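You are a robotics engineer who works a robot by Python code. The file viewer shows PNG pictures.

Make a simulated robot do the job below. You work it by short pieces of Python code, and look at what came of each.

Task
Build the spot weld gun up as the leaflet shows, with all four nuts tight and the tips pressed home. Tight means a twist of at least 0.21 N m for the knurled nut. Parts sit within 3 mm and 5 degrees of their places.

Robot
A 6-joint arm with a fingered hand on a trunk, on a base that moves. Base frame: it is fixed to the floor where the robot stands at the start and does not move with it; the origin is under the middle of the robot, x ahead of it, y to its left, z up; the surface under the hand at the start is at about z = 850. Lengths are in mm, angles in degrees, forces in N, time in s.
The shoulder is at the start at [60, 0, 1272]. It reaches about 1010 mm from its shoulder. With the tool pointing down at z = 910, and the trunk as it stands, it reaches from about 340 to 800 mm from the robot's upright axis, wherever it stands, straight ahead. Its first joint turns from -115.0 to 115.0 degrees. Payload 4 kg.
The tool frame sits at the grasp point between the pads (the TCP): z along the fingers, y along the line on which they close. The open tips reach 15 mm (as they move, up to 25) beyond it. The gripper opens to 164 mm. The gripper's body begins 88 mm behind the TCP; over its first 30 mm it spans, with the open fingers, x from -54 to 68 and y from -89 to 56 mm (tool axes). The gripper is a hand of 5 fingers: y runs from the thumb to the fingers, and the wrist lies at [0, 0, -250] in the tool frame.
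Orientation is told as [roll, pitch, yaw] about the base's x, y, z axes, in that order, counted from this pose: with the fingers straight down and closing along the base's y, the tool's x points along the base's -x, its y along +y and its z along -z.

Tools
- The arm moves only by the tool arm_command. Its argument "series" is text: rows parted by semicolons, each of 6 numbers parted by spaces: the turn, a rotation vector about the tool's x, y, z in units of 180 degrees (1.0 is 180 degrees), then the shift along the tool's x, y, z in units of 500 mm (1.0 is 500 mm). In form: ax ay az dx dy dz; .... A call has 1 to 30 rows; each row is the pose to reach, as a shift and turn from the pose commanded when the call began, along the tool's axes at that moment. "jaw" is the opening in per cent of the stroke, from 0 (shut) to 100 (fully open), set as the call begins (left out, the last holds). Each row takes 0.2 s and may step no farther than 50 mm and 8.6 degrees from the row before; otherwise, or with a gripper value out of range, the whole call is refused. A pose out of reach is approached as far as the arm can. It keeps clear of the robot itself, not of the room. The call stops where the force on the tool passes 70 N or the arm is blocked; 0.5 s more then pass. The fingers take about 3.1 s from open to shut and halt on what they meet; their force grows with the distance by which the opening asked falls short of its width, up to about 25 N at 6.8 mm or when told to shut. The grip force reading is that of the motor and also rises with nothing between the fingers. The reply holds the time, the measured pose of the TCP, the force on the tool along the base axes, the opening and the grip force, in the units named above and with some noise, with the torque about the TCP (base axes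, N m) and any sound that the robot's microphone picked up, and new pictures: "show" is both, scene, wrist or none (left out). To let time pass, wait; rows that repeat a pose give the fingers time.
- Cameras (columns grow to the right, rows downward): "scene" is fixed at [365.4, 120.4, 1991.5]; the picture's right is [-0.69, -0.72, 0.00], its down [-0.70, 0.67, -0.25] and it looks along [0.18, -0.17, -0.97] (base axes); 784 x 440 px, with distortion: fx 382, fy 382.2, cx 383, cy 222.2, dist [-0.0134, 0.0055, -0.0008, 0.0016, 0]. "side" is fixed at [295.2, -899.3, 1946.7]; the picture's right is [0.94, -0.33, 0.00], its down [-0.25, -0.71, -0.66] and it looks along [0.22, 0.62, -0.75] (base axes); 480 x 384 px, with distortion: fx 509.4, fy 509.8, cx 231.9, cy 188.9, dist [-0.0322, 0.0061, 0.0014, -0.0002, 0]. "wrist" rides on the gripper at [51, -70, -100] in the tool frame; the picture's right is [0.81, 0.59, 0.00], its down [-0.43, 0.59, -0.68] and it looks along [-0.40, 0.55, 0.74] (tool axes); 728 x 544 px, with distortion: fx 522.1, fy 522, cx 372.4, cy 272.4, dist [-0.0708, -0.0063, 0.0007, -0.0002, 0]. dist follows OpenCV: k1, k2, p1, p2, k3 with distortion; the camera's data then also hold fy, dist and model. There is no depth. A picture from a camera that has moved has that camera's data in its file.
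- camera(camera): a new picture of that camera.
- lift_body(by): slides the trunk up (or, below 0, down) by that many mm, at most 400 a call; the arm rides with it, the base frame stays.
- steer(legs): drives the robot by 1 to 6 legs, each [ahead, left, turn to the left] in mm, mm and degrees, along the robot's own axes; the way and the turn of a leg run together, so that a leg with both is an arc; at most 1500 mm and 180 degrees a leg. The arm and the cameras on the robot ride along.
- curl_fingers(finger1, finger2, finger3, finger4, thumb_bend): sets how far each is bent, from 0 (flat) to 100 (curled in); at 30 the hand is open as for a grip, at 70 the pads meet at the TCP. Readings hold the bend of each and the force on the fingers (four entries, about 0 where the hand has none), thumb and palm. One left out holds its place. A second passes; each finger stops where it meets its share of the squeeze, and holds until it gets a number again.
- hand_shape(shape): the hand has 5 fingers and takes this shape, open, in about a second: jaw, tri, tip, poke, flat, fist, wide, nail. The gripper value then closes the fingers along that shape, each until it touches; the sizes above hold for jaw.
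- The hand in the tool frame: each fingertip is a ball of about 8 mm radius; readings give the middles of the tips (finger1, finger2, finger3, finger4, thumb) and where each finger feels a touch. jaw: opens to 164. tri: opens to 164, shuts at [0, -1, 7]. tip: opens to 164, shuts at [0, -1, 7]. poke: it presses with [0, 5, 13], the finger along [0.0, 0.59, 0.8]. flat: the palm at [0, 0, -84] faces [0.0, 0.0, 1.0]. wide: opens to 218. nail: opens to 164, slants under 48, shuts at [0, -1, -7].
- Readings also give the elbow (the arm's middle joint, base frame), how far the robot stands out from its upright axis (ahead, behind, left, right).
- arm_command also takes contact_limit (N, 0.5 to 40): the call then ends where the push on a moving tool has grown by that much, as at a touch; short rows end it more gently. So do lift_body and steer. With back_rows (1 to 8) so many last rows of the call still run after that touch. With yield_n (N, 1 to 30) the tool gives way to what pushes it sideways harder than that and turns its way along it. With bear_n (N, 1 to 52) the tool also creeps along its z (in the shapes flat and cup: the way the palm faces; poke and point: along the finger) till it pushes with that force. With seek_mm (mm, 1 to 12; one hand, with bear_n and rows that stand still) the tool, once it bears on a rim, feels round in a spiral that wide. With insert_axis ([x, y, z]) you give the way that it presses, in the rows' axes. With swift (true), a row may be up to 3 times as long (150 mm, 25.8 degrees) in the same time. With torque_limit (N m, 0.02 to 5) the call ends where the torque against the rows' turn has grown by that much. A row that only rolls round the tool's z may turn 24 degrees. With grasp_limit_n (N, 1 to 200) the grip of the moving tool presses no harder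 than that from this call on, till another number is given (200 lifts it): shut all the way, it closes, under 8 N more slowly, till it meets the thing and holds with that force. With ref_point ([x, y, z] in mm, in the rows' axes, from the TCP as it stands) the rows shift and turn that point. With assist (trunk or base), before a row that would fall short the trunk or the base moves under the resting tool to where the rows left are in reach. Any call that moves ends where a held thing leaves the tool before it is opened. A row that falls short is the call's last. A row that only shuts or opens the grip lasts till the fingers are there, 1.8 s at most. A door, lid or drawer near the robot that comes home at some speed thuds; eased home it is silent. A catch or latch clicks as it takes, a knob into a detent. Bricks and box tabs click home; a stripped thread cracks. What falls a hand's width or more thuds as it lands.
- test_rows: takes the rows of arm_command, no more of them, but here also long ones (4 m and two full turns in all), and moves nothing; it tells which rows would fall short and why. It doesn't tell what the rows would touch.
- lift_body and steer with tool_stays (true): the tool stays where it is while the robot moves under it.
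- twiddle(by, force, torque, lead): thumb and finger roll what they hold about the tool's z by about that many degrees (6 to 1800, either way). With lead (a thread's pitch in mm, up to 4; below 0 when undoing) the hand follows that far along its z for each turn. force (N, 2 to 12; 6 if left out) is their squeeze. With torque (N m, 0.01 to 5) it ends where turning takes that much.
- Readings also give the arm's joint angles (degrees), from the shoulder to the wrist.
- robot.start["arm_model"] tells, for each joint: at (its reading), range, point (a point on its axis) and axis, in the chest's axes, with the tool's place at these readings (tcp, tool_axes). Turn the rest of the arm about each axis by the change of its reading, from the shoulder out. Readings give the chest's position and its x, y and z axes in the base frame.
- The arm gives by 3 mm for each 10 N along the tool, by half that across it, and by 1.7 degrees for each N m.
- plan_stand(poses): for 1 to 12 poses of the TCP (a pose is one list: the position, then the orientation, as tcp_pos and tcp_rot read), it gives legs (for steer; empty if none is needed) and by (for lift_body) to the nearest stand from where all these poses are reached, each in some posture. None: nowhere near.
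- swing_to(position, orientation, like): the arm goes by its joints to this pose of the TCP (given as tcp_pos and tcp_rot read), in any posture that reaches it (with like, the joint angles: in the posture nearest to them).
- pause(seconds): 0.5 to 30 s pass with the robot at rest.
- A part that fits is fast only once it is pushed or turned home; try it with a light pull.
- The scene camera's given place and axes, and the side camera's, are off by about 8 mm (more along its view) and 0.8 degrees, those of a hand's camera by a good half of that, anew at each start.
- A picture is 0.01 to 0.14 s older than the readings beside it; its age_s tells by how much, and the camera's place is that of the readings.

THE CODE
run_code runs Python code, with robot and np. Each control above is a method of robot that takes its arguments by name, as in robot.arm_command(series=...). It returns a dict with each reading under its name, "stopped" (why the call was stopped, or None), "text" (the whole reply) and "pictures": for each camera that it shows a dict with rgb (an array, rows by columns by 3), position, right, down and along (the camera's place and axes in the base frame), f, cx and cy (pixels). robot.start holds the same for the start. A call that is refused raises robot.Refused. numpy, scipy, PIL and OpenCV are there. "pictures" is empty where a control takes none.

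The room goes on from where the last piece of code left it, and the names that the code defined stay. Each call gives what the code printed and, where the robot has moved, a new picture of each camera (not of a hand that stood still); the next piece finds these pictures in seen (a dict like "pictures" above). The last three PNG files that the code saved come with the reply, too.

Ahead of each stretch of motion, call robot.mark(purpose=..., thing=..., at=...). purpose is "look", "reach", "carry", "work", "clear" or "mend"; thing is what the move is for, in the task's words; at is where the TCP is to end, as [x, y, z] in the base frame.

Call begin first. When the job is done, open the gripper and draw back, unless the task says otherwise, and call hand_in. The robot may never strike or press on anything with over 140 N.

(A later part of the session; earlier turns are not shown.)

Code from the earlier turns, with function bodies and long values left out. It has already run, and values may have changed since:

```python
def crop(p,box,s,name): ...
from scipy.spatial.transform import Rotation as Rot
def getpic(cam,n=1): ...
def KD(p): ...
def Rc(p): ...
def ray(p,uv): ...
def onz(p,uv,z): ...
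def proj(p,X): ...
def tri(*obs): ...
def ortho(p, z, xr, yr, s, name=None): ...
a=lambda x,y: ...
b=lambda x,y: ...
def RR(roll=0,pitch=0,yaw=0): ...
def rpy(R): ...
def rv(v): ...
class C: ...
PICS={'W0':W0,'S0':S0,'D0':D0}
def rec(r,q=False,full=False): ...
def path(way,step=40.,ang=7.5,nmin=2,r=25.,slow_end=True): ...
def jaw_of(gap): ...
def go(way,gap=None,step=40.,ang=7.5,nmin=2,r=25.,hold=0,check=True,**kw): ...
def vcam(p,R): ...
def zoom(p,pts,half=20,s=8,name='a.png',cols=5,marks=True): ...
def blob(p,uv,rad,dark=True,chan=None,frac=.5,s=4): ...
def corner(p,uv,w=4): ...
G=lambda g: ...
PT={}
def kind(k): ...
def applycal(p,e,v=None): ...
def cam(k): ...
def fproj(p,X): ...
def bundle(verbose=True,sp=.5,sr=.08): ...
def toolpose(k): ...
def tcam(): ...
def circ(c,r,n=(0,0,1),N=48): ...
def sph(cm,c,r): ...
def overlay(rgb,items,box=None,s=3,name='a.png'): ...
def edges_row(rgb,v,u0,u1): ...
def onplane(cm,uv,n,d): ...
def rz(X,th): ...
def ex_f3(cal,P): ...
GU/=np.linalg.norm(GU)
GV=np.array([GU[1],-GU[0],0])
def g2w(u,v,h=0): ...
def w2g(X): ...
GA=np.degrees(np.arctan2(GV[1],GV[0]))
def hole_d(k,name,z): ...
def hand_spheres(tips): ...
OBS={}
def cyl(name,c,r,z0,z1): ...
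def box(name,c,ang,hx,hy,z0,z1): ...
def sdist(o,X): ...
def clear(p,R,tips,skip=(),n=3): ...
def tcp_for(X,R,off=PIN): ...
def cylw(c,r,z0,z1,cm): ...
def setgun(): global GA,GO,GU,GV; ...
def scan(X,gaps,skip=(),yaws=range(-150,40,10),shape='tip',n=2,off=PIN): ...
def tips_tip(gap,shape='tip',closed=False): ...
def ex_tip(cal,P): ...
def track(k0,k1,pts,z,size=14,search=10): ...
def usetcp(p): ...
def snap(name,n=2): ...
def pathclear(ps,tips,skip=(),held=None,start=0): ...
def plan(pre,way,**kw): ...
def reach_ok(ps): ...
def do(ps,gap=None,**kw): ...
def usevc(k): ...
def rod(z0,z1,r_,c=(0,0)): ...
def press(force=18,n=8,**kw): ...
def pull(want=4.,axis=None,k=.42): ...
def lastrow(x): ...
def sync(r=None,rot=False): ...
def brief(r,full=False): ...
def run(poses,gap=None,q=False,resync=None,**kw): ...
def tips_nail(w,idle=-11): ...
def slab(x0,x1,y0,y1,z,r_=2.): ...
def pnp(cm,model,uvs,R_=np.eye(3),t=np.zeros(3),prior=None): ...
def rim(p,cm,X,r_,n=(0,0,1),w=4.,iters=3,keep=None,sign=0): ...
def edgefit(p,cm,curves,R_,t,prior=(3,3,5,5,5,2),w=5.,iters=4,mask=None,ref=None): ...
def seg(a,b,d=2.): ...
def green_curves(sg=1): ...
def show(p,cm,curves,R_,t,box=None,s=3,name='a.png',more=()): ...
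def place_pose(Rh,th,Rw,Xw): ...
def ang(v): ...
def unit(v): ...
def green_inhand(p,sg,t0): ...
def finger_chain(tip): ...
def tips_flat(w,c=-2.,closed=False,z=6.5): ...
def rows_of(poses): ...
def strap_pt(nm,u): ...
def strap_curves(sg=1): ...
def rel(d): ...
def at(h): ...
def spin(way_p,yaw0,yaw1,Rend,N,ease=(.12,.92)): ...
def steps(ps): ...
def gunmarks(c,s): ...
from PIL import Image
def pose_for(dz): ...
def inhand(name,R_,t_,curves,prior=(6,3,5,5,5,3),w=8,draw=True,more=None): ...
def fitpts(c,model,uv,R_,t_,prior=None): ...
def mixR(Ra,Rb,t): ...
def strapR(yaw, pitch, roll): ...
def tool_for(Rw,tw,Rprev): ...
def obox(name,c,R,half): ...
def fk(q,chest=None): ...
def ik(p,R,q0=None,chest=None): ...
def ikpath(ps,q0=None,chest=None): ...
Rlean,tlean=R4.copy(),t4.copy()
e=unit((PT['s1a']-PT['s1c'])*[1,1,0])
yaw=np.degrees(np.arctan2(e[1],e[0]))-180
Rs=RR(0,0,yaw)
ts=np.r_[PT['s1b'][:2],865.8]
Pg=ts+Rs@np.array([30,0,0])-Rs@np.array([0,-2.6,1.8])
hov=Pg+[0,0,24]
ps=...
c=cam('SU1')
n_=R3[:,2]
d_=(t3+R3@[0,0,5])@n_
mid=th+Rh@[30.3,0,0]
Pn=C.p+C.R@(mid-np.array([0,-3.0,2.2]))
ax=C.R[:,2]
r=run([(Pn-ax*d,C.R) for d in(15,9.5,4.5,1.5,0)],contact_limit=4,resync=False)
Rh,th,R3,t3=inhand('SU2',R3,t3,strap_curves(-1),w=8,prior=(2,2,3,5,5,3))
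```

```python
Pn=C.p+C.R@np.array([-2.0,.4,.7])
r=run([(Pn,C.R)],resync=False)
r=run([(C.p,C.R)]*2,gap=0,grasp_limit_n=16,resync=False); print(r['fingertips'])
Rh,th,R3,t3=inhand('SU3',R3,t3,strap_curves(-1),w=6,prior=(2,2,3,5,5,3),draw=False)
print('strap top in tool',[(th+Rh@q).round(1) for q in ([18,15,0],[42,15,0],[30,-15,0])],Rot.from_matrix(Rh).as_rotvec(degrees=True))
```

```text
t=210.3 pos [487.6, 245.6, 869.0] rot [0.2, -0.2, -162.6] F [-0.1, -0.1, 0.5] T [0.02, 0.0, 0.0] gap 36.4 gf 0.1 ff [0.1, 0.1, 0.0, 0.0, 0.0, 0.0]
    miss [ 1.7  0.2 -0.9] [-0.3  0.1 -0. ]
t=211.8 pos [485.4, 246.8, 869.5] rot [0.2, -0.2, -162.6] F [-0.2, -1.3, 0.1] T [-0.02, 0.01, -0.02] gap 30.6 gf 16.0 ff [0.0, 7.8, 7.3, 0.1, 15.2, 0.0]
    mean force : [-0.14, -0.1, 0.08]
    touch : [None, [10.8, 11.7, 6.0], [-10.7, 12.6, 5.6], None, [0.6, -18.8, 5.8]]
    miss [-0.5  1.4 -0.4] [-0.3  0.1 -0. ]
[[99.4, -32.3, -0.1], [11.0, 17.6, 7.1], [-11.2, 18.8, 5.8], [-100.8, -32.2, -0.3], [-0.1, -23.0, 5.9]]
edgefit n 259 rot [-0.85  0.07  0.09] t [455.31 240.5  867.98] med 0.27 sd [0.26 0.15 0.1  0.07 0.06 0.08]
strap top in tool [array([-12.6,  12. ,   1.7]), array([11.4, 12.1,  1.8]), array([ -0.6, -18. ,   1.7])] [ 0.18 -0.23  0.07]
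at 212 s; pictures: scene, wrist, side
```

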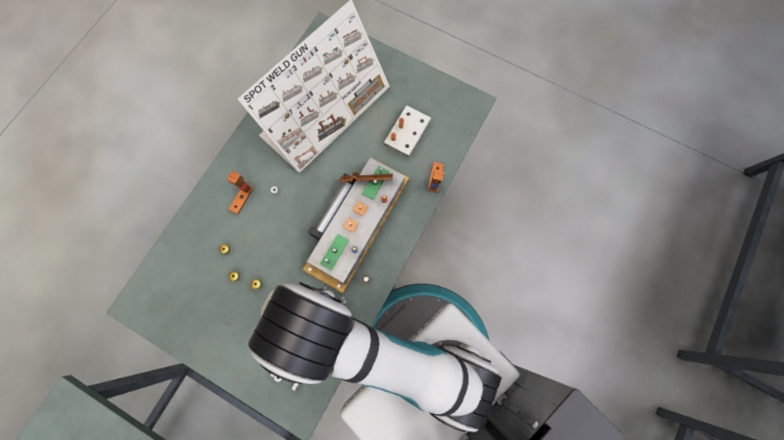

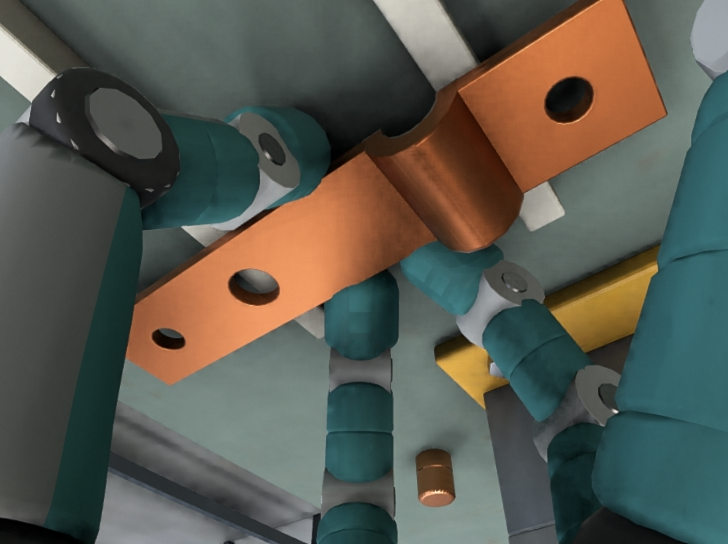

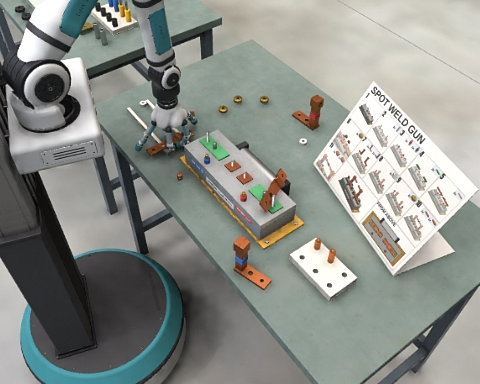

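```python
RwL=RR(0,0,GA-270)
Pt,Rt_=place_pose(Rh,th,RwL,g2w(115,0,55)); print(w2g(Pt),rpy(Rt_))
robot.mark(purpose='carry',thing='copper strap (left)',at=place_pose(Rh,th,RwL,g2w(115,0,17))[0].round(1).tolist())
p0=C.p.copy(); R0_=C.R.copy()
ps=path([(p0+[0,0,45],mixR(R0_,Rt_,.03)),(np.r_[p0[:2]+(Pt-p0)[:2]*.06,992],mixR(R0_,Rt_,.27)),(Pt+[0,0,13]+(p0-Pt)*[.12,.12,0],mixR(R0_,Rt_,.93)),(Pt,Rt_)],step=34,ang=8.3,r=35)
held=np.array([np.r_[th+Rh@[-x,y,2.5],2.5] for x in np.linspace(-100,50.5,25) for y in(-12.5,0,12.5)])
tips=tips_flat(30,-3,True)
print(len(ps),steps(ps),pathclear(ps,tips,skip=('s1','s1h','rail1','rail2','table'),held=held),pathclear(ps,tips_flat(30,-3,False),skip=('s1','s1h','rail1','rail2','table')))
r=do(ps,resync=False)
Rt=RR(*r['tcp_rot']); pt=np.array(r['tcp_pos'])
Rh,th,R3,t3=inhand('SU4',Rt@Rh,pt+Rt@th,strap_curves(-1),w=8,prior=(3,3,3,5,5,3),more=lambda c:gunmarks(c,1))
print('strap top in tool',[(th+Rh@q).round(1) for q in ([18,15,0],[42,15,0],[30,-15,0])],Rot.from_matrix(Rh).as_rotvec(degrees=True))
print('holes',[w2g(t3+R3@[x,0,5]).round(1) for x in(87,0,-35)])
for k in('s1','s1h'): OBS.pop(k)
```

```text
[84.41 -2.95 56.75] [  0.18   0.23 107.27]
14 (np.float64(32.0), np.float64(7.8)) [(5.7, 'studL', 'held', 13), (22.3, 'fitL2', 'f3.2', 13), (23.7, 'cstudL', 'held', 13), (23.7, 'dowL', 'held', 13)] [(10.1, 'studL', 'f5.2', 10), (22.3, 'fitL2', 'f3.2', 13), (24.0, 'dowL', 'f3.2', 13), (30.1, 'gunplate', 'f2.1', 0)]
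t=215.1 pos [591.3, 85.3, 980.2] rot [0.2, 0.3, 107.5] F [0.1, -1.4, -2.1] T [-0.01, -0.02, 0.01] gap 30.5 gf 16.3 ff [0.1, 8.8, 9.0, 0.0, 17.6, 0.1]
    touch : [None, [12.1, 10.8, 5.5], [-12.8, 10.8, 5.4], None, [0.0, -18.6, 5.8]]
    miss [ 1.   0.2 -0. ] [-0.1  0.   0.2]
edgefit n 261 rot [0.91 0.33 0.09] t [585.96 115.45 978.76] med 0.27 sd [0.15 0.27 0.1  0.07 0.07 0.1 ]
strap top in tool [array([-12.4,  11. ,   1.7]), array([11.6, 11. ,  2.2]), array([ -0.4, -19. ,   1.9])] [ 0.13 -1.2  -0.02]
holes [array([27.8,  2.4, 48.9]), array([114.8,   1.9,  50.3]), array([149.8,   1.7,  50.8])]
at 215 s; pictures: scene, wrist, side, a.png
```

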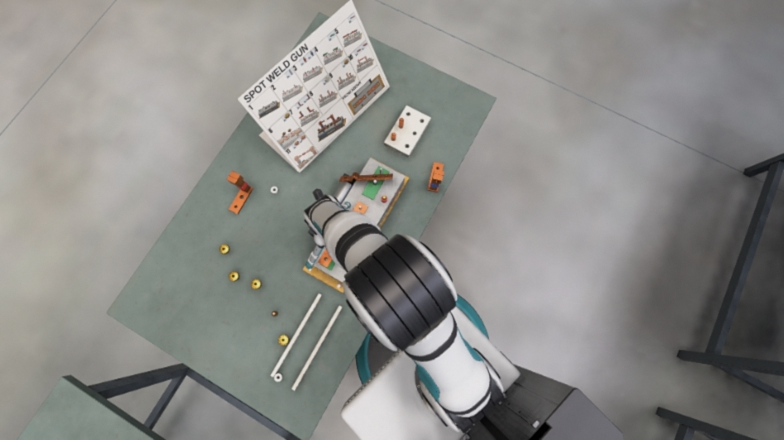

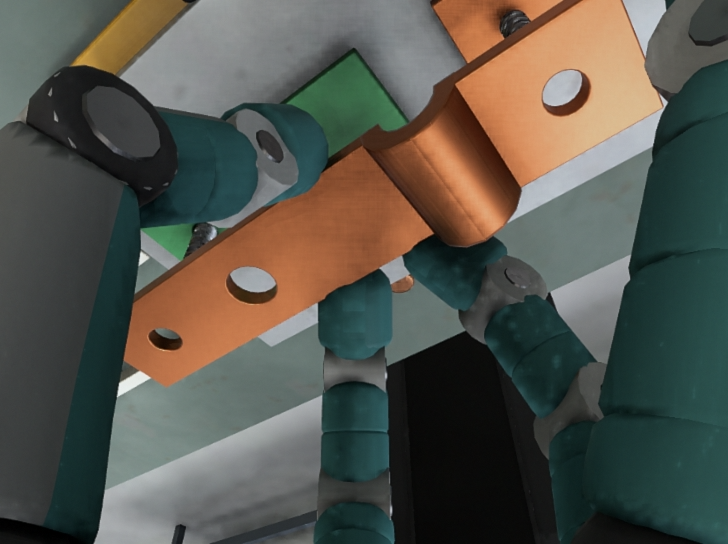

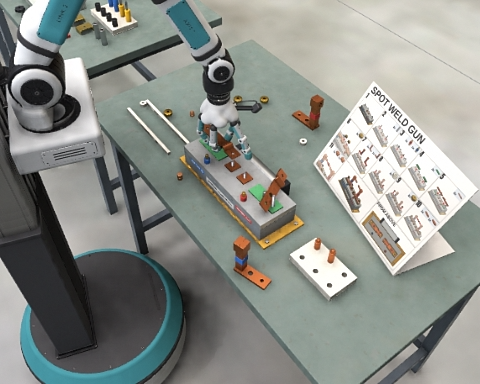

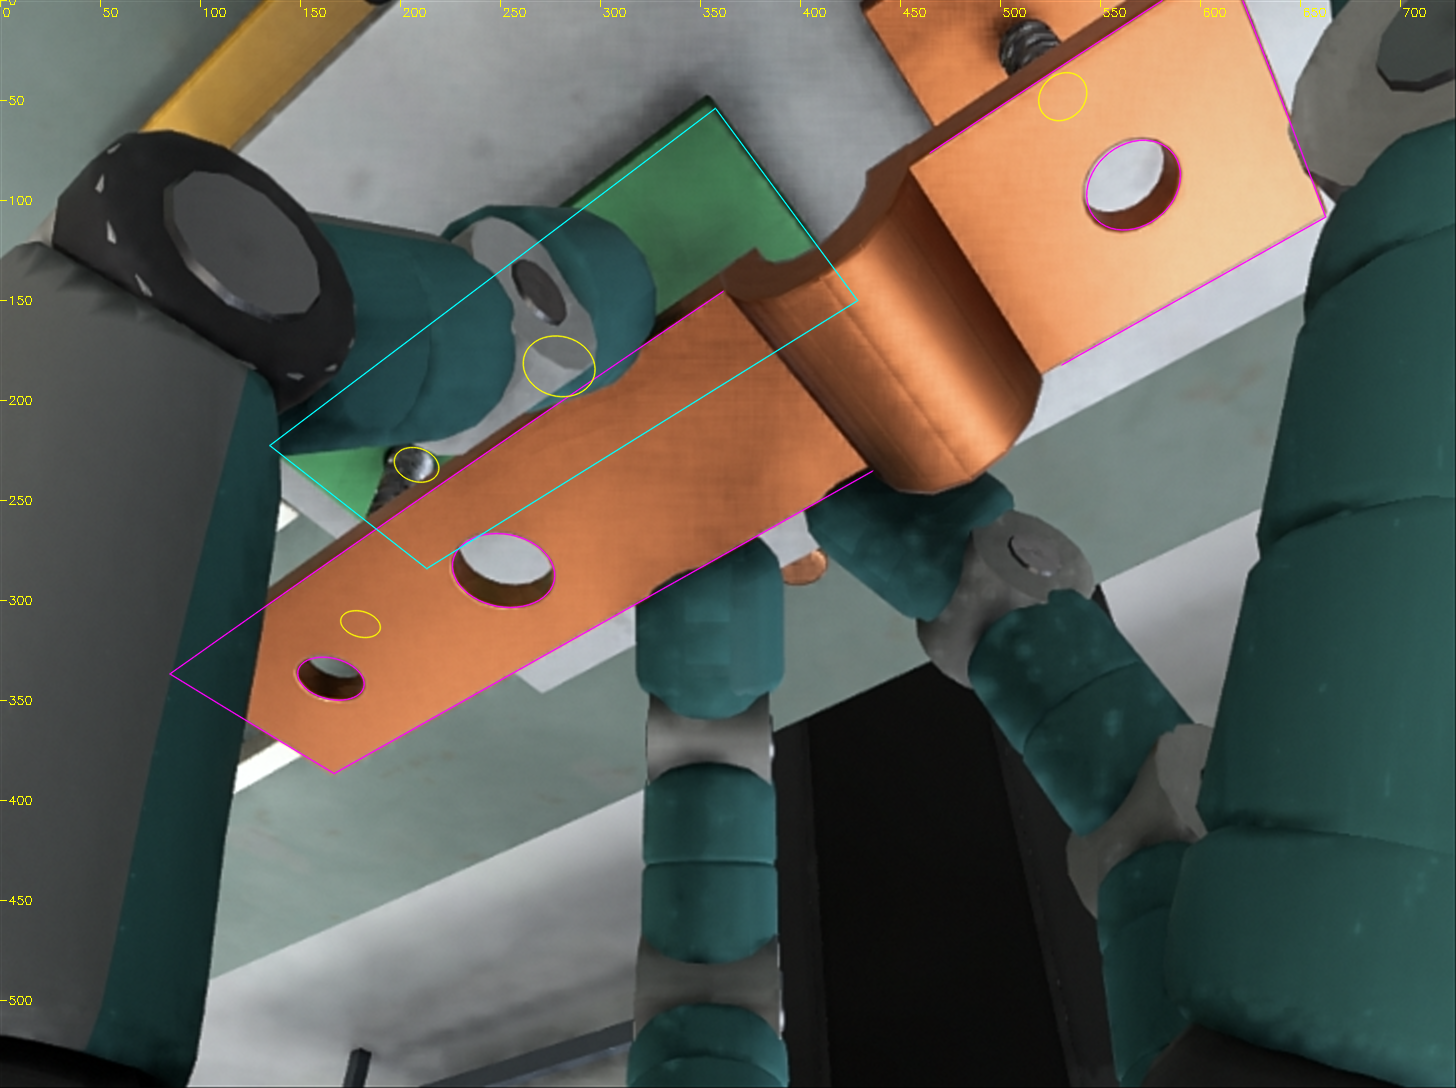

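```python
def studsil(c,u,r_,h0,h1,v=0):
    A=g2w(u,v,h0); B=g2w(u,v,h1); d=np.array(c['position'])-A; n=unit(np.cross([0,0,1.],d))
    return [seg(A+n*r_,B+n*r_,1.),seg(A-n*r_,B-n*r_,1.)]
def rect(u0,u1,v0,v1,h): 
    P=[g2w(u0,v0,h),g2w(u1,v0,h),g2w(u1,v1,h),g2w(u0,v1,h)]; return [seg(P[i],P[(i+1)%4]) for i in range(4)]
def guncurves(c,s):
    return studsil(c,s*150,4,4,42)+studsil(c,s*28,4,5,21)+studsil(c,s*115,6,4,24)+[circ(g2w(s*150,0,4),4.7),circ(g2w(s*28,0,5),4)]+rect(s*68,s*168,-19,19,4)+rect(s*12,s*44,-16,16,5)+rect(-180,180,-65,55,0)
p=PICS['SU4']; c=cam('SU4'); it=[(c,x,(255,0,255)) for x in guncurves(c,1)]
a_=overlay(p['rgb'],it,(120,200,300,360),6,None); b_=overlay(p['rgb'],it,(320,0,560,160),6,None)
Image.fromarray(a_).save('a.png'); Image.fromarray(b_).save('b.png')
```

```text
at 215 s; pictures: a.png, b.png
```

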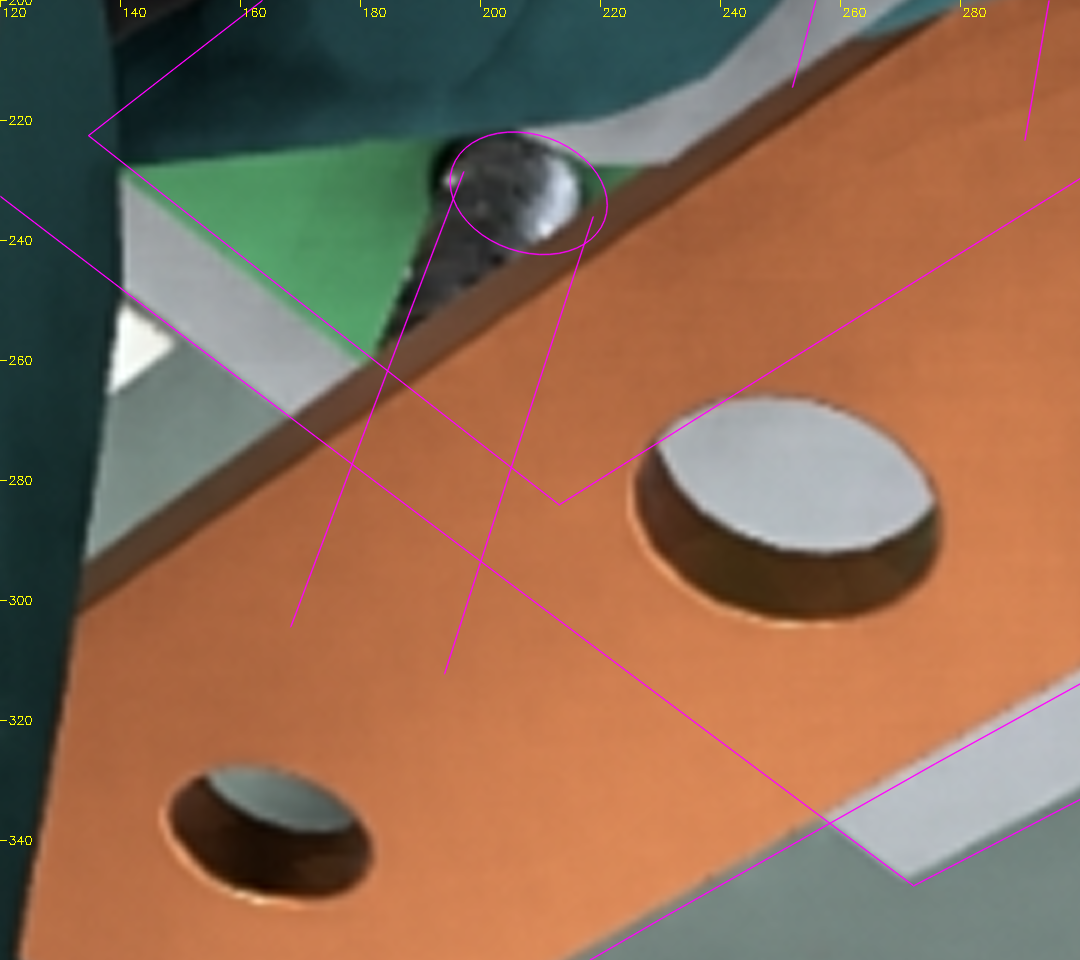

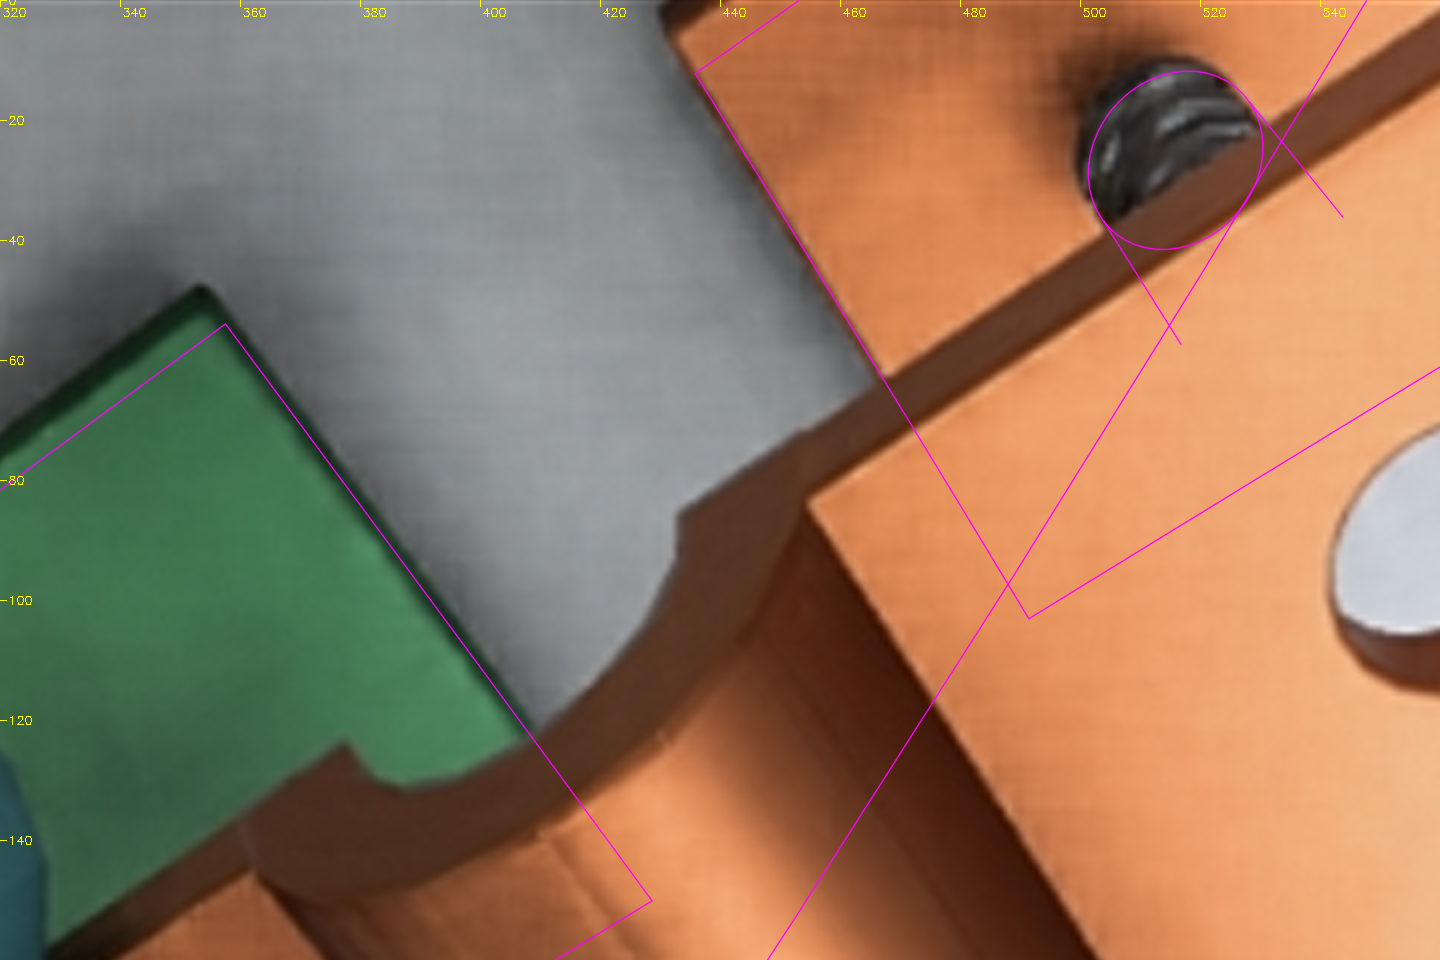

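```python
def corr(Rc_,tc_,Rw,Xw):
    """commanded pose that takes a held thing now seen at (Rc_,tc_) to (Rw,Xw)"""
    D=Rw@Rc_.T; pt=np.array(C.last['tcp_pos']); return C.p+(np.array(Xw,float)+D@(pt-tc_)-pt),D@C.R
Pn,Rn=corr(R3,t3,RwL,g2w(115.2,.7,51))
r=run([((C.p+Pn)/2+(Pn-C.p)*[.3,.3,0],Rn),(Pn,Rn)],resync=False)
Rt=RR(*r['tcp_rot']); pt=np.array(r['tcp_pos'])
Rh,th,R3,t3=inhand('SU5',Rt@Rh,pt+Rt@th,strap_curves(-1),w=5,prior=(3,3,3,5,5,3),draw=False)
print('strap top in tool',[(th+Rh@q).round(1) for q in ([18,15,0],[42,15,0],[30,-15,0])],Rot.from_matrix(Rh).as_rotvec(degrees=True))
print('holes',[w2g(t3+R3@[x,0,5]).round(1) for x in(87,0,-35)])
p=PICS['SU5']; c=cam('SU5'); it=[(c,x,(255,0,255)) for x in guncurves(c,1)]
Image.fromarray(overlay(p['rgb'],it,(120,200,300,360),6,None)).save('a.png'); Image.fromarray(overlay(p['rgb'],it,(320,0,560,160),6,None)).save('b.png')
```

```text
t=215.9 pos [589.0, 84.2, 977.1] rot [0.3, 1.4, 106.9] F [0.3, -1.0, -1.8] T [0.02, 0.04, 0.02] gap 30.5 gf 16.1 ff [0.0, 8.9, 8.7, 0.1, 17.7, 0.0]
    touch : [None, [12.4, 10.1, 6.2], [-13.6, 10.6, 5.9], None, [-0.3, -19.5, 6.3]]
    miss [ 0.3 -1.   0.7] [-0.3  0.1 -0.1]
edgefit n 265 rot [ 0.13 -0.17  0.02] t [583.98 114.35 975.17] med 0.28 sd [0.14 0.27 0.1  0.07 0.07 0.1 ]
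strap top in tool [array([-12.3,  11. ,   1.7]), array([11.7, 11. ,  2.2]), array([ -0.4, -19. ,   1.8])] [ 0.33 -1.28 -0.04]
holes [array([27.2, -0.7, 46.9]), array([114.2,  -0.3,  46.7]), array([149.2,  -0.1,  46.6])]
at 216 s; pictures: scene, wrist, side, a.png, b.png
```

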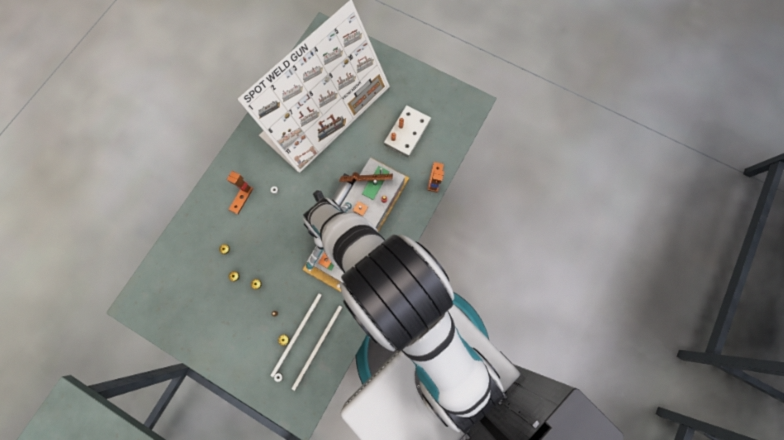

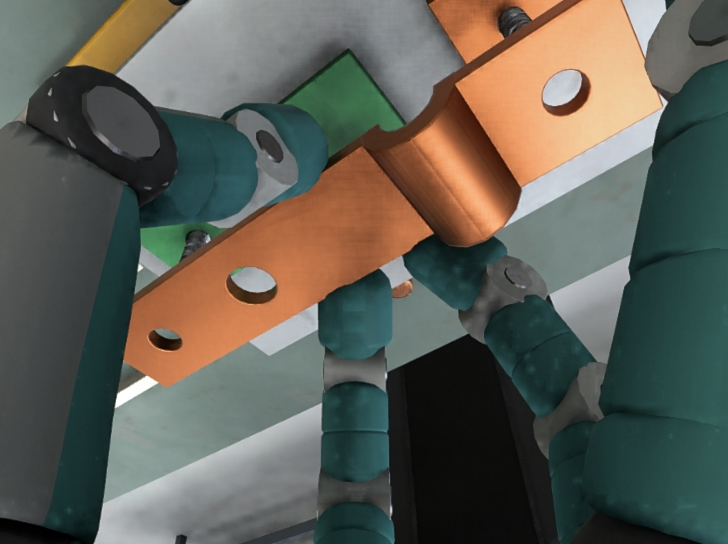

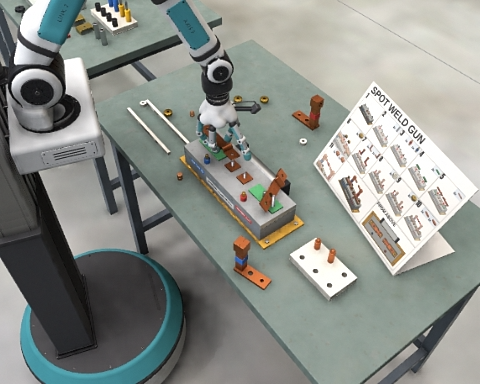

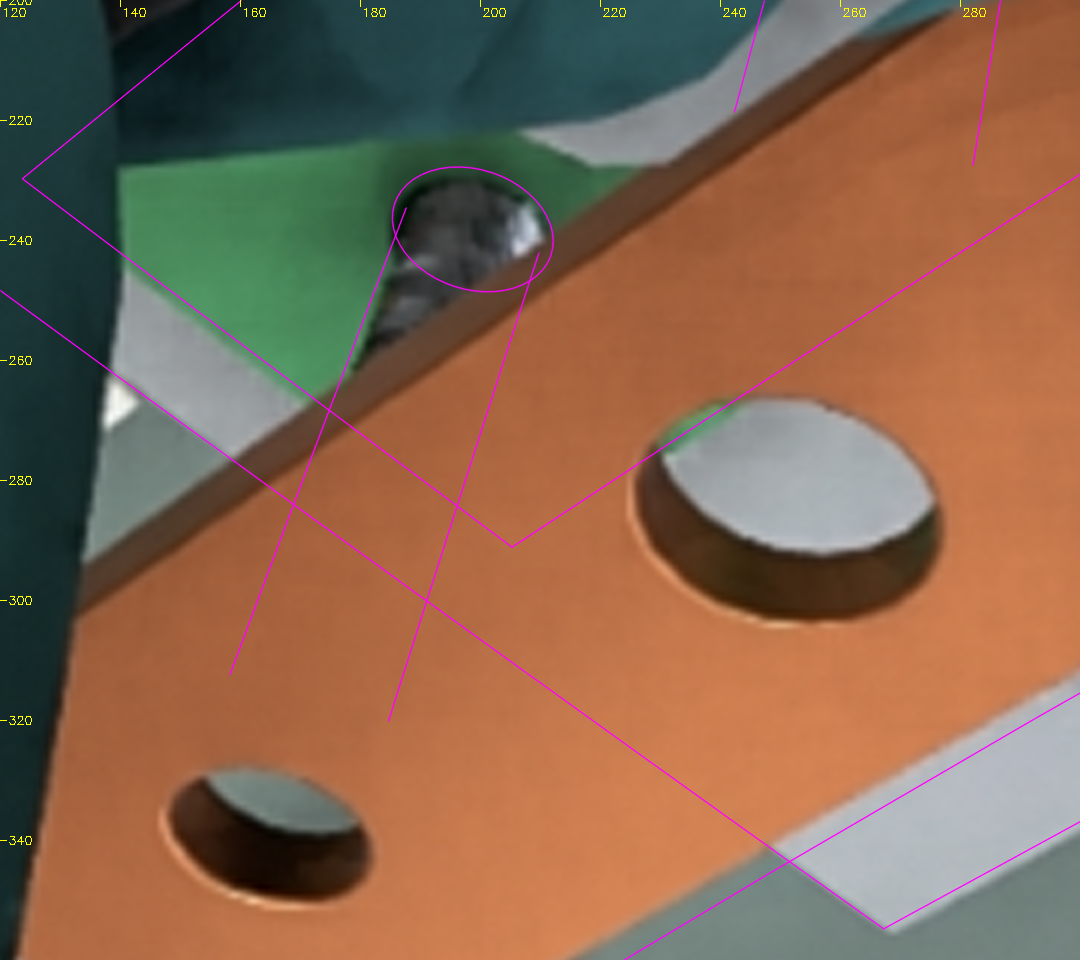

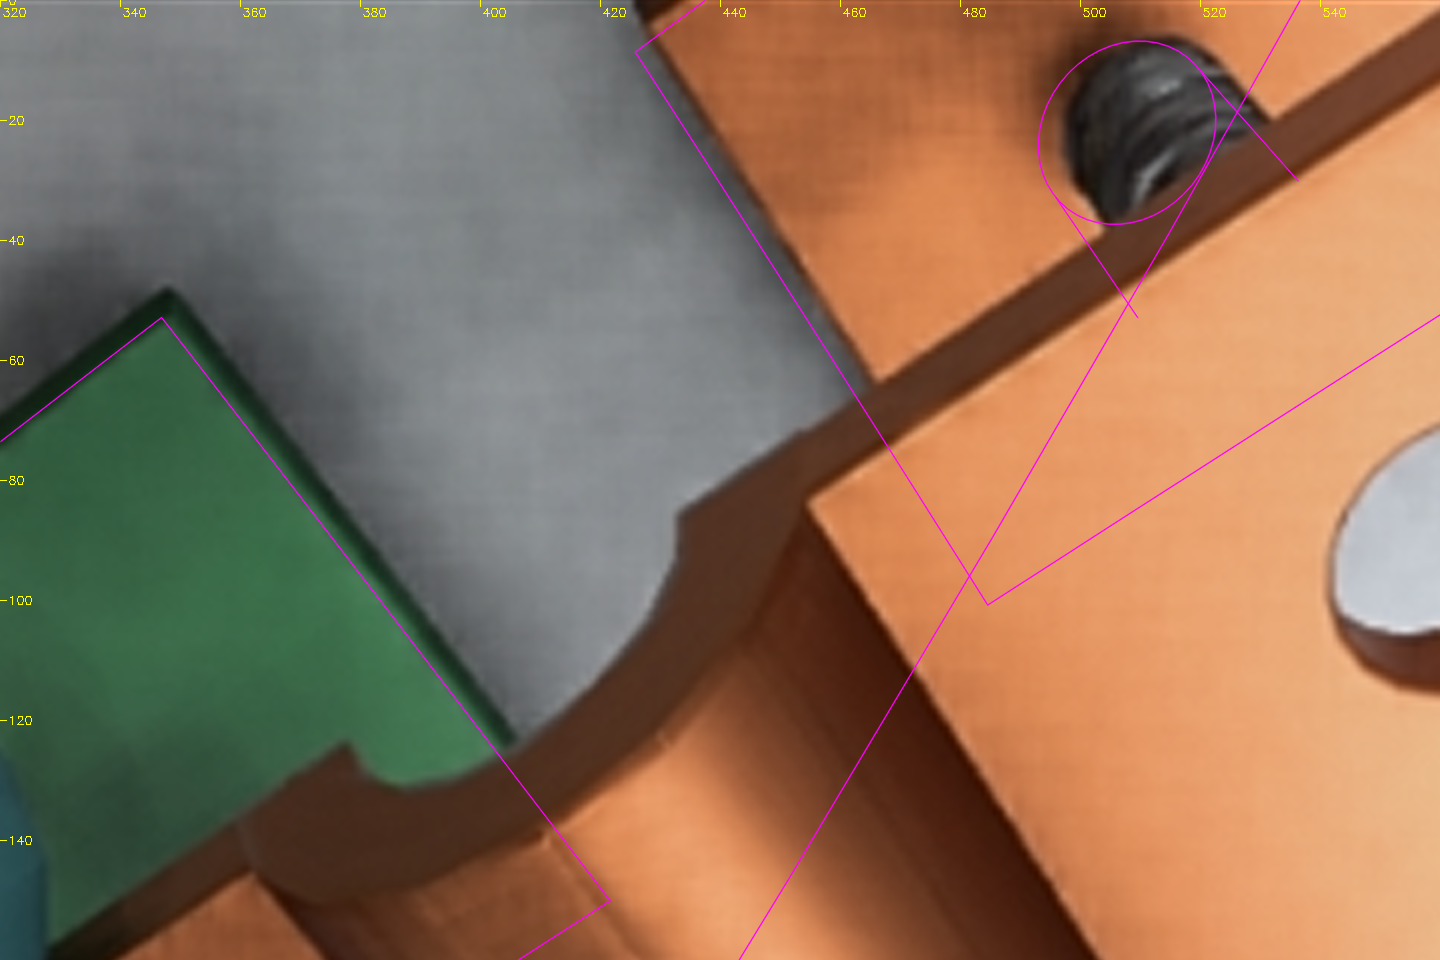

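```python
p0=C.p.copy()+GU*.3+GV*.1
r=run([(p0-[0,0,d],C.R) for d in(2.5,5,8,12.5,17,19.5)],contact_limit=2.5,resync=False)
def chk(name,s,box1=(120,200,300,360),box2=(320,0,560,160)):
    global Rh,th,R3,t3
    r=C.last; Rt=RR(*r['tcp_rot']); pt=np.array(r['tcp_pos'])
    Rh,th,R3,t3=inhand(name,Rt@Rh,pt+Rt@th,strap_curves(-s),w=6,prior=(3,3,3,5,5,3),draw=False)
    print('strap top in tool',[(th+Rh@[x*s,y,0]).round(1) for x,y in ([18,15],[42,15],[30,-15])],Rot.from_matrix(Rh).as_rotvec(degrees=True))
    print('holes',[w2g(t3+R3@[x*s,0,5]).round(1) for x in(87,0,-35)])
    p=PICS[name]; c=cam(name); it=[(c,x,(255,0,255)) for x in guncurves(c,s)]
    Image.fromarray(overlay(p['rgb'],it,(80,0,680,400),2.5,None)).save('a.png')
chk('SU6',1)
```

```text
t=217.6 pos [587.7, 84.4, 956.8] rot [0.2, 1.4, 106.9] F [-0.6, -0.3, -2.0] T [0.01, 0.0, 0.0] gap 31.1 gf 15.8 ff [0.0, 9.1, 8.7, 0.0, 17.9, 0.0]
    touch : [None, [12.2, 10.4, 6.0], [-13.5, 11.5, 6.3], None, [-0.1, -18.8, 5.8]]
    miss [-1.1 -1.1 -0.1] [-0.3  0.  -0.1]
edgefit n 260 rot [-0.59  0.09  0.11] t [582.83 114.61 954.64] med 0.27 sd [0.13 0.26 0.09 0.07 0.07 0.1 ]
strap top in tool [array([-12.3,  10.8,   1.7]), array([11.7, 10.8,  2. ]), array([ -0.4, -19.2,   1.8])] [ 0.07 -0.74 -0.16]
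holes [array([27.7, -1.6, 27.2]), array([114.7,  -1.3,  26.2]), array([149.7,  -1.2,  25.8])]
at 218 s; pictures: scene, wrist, side, a.png
```

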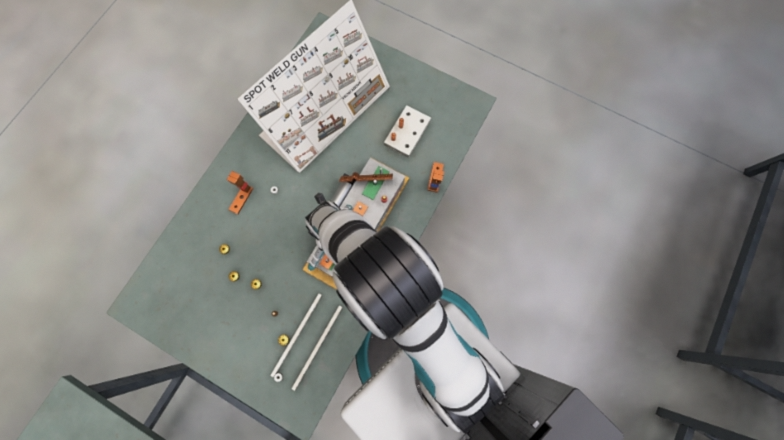

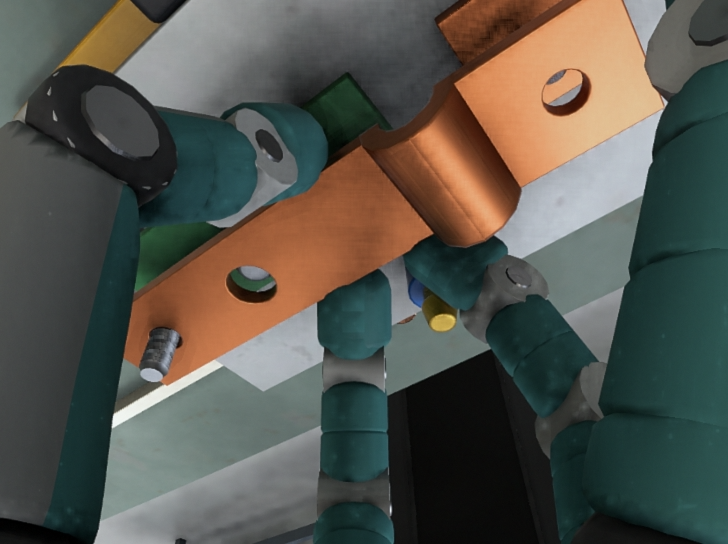

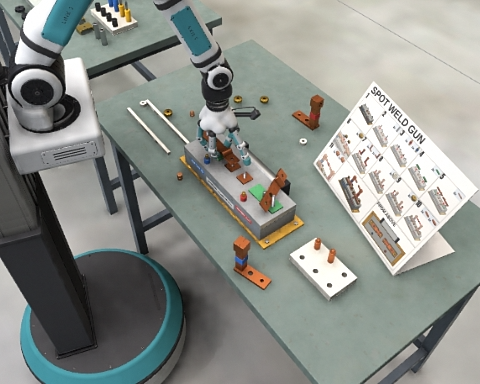

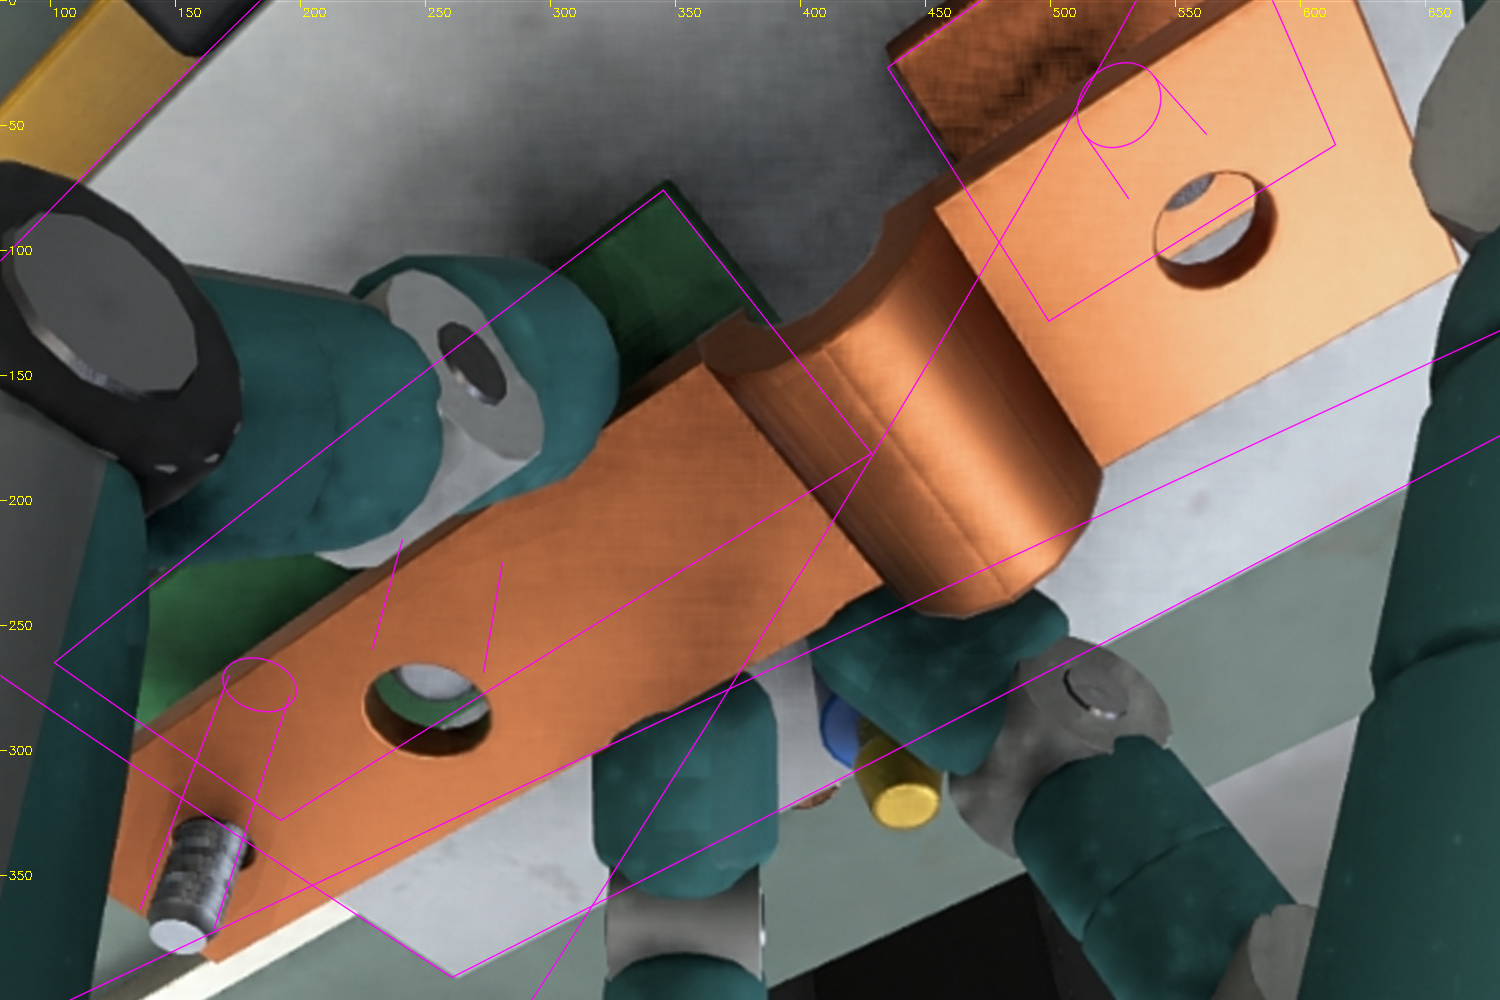

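```python
p0=C.p.copy()+GV*1.0-GU*.2; Rn=rv([0,0,.2])@C.R
r=run([(p0-[0,0,d],Rn) for d in(.5,2.5,4.5,6.5,9,12,14,15)],contact_limit=3,resync=False)
chk('SU7',1)
```

```text
t=219.7 pos [590.3, 85.6, 945.2] rot [0.3, 1.4, 106.9] F [-1.5, -0.4, 0.0] T [0.06, 0.07, 0.02] gap 29.3 gf 16.0 ff [0.0, 9.2, 10.5, 0.0, 17.5, 0.0]
   STOPPED: stopped in row 8: the force on the tool changed by as much as was asked; the commanded pose now lies on the row's line, as far along as the tool got
    touch : [None, [12.5, 10.3, 7.0], [-13.7, 12.0, 7.9], None, [0.1, -19.3, 5.6]]
    miss [ 0.5 -0.   3.3] [-0.3  0.1 -0.3]
edgefit n 244 rot [ 1.43 -0.96  0.24] t [585.05 115.77 942.93] med 0.43 sd [0.17 0.26 0.11 0.06 0.07 0.09]
strap top in tool [array([-12.4,  11.1,   2.4]), array([11.6, 10.9,  3.2]), array([ -0.5, -19. ,   2.1])] [ 1.41 -1.82 -0.38]
holes [array([28.3,  1.4, 13.8]), array([115.3,   1.3,  14.5]), array([150.3,   1.2,  14.7])]
at 220 s; pictures: scene, wrist, side, a.png
```

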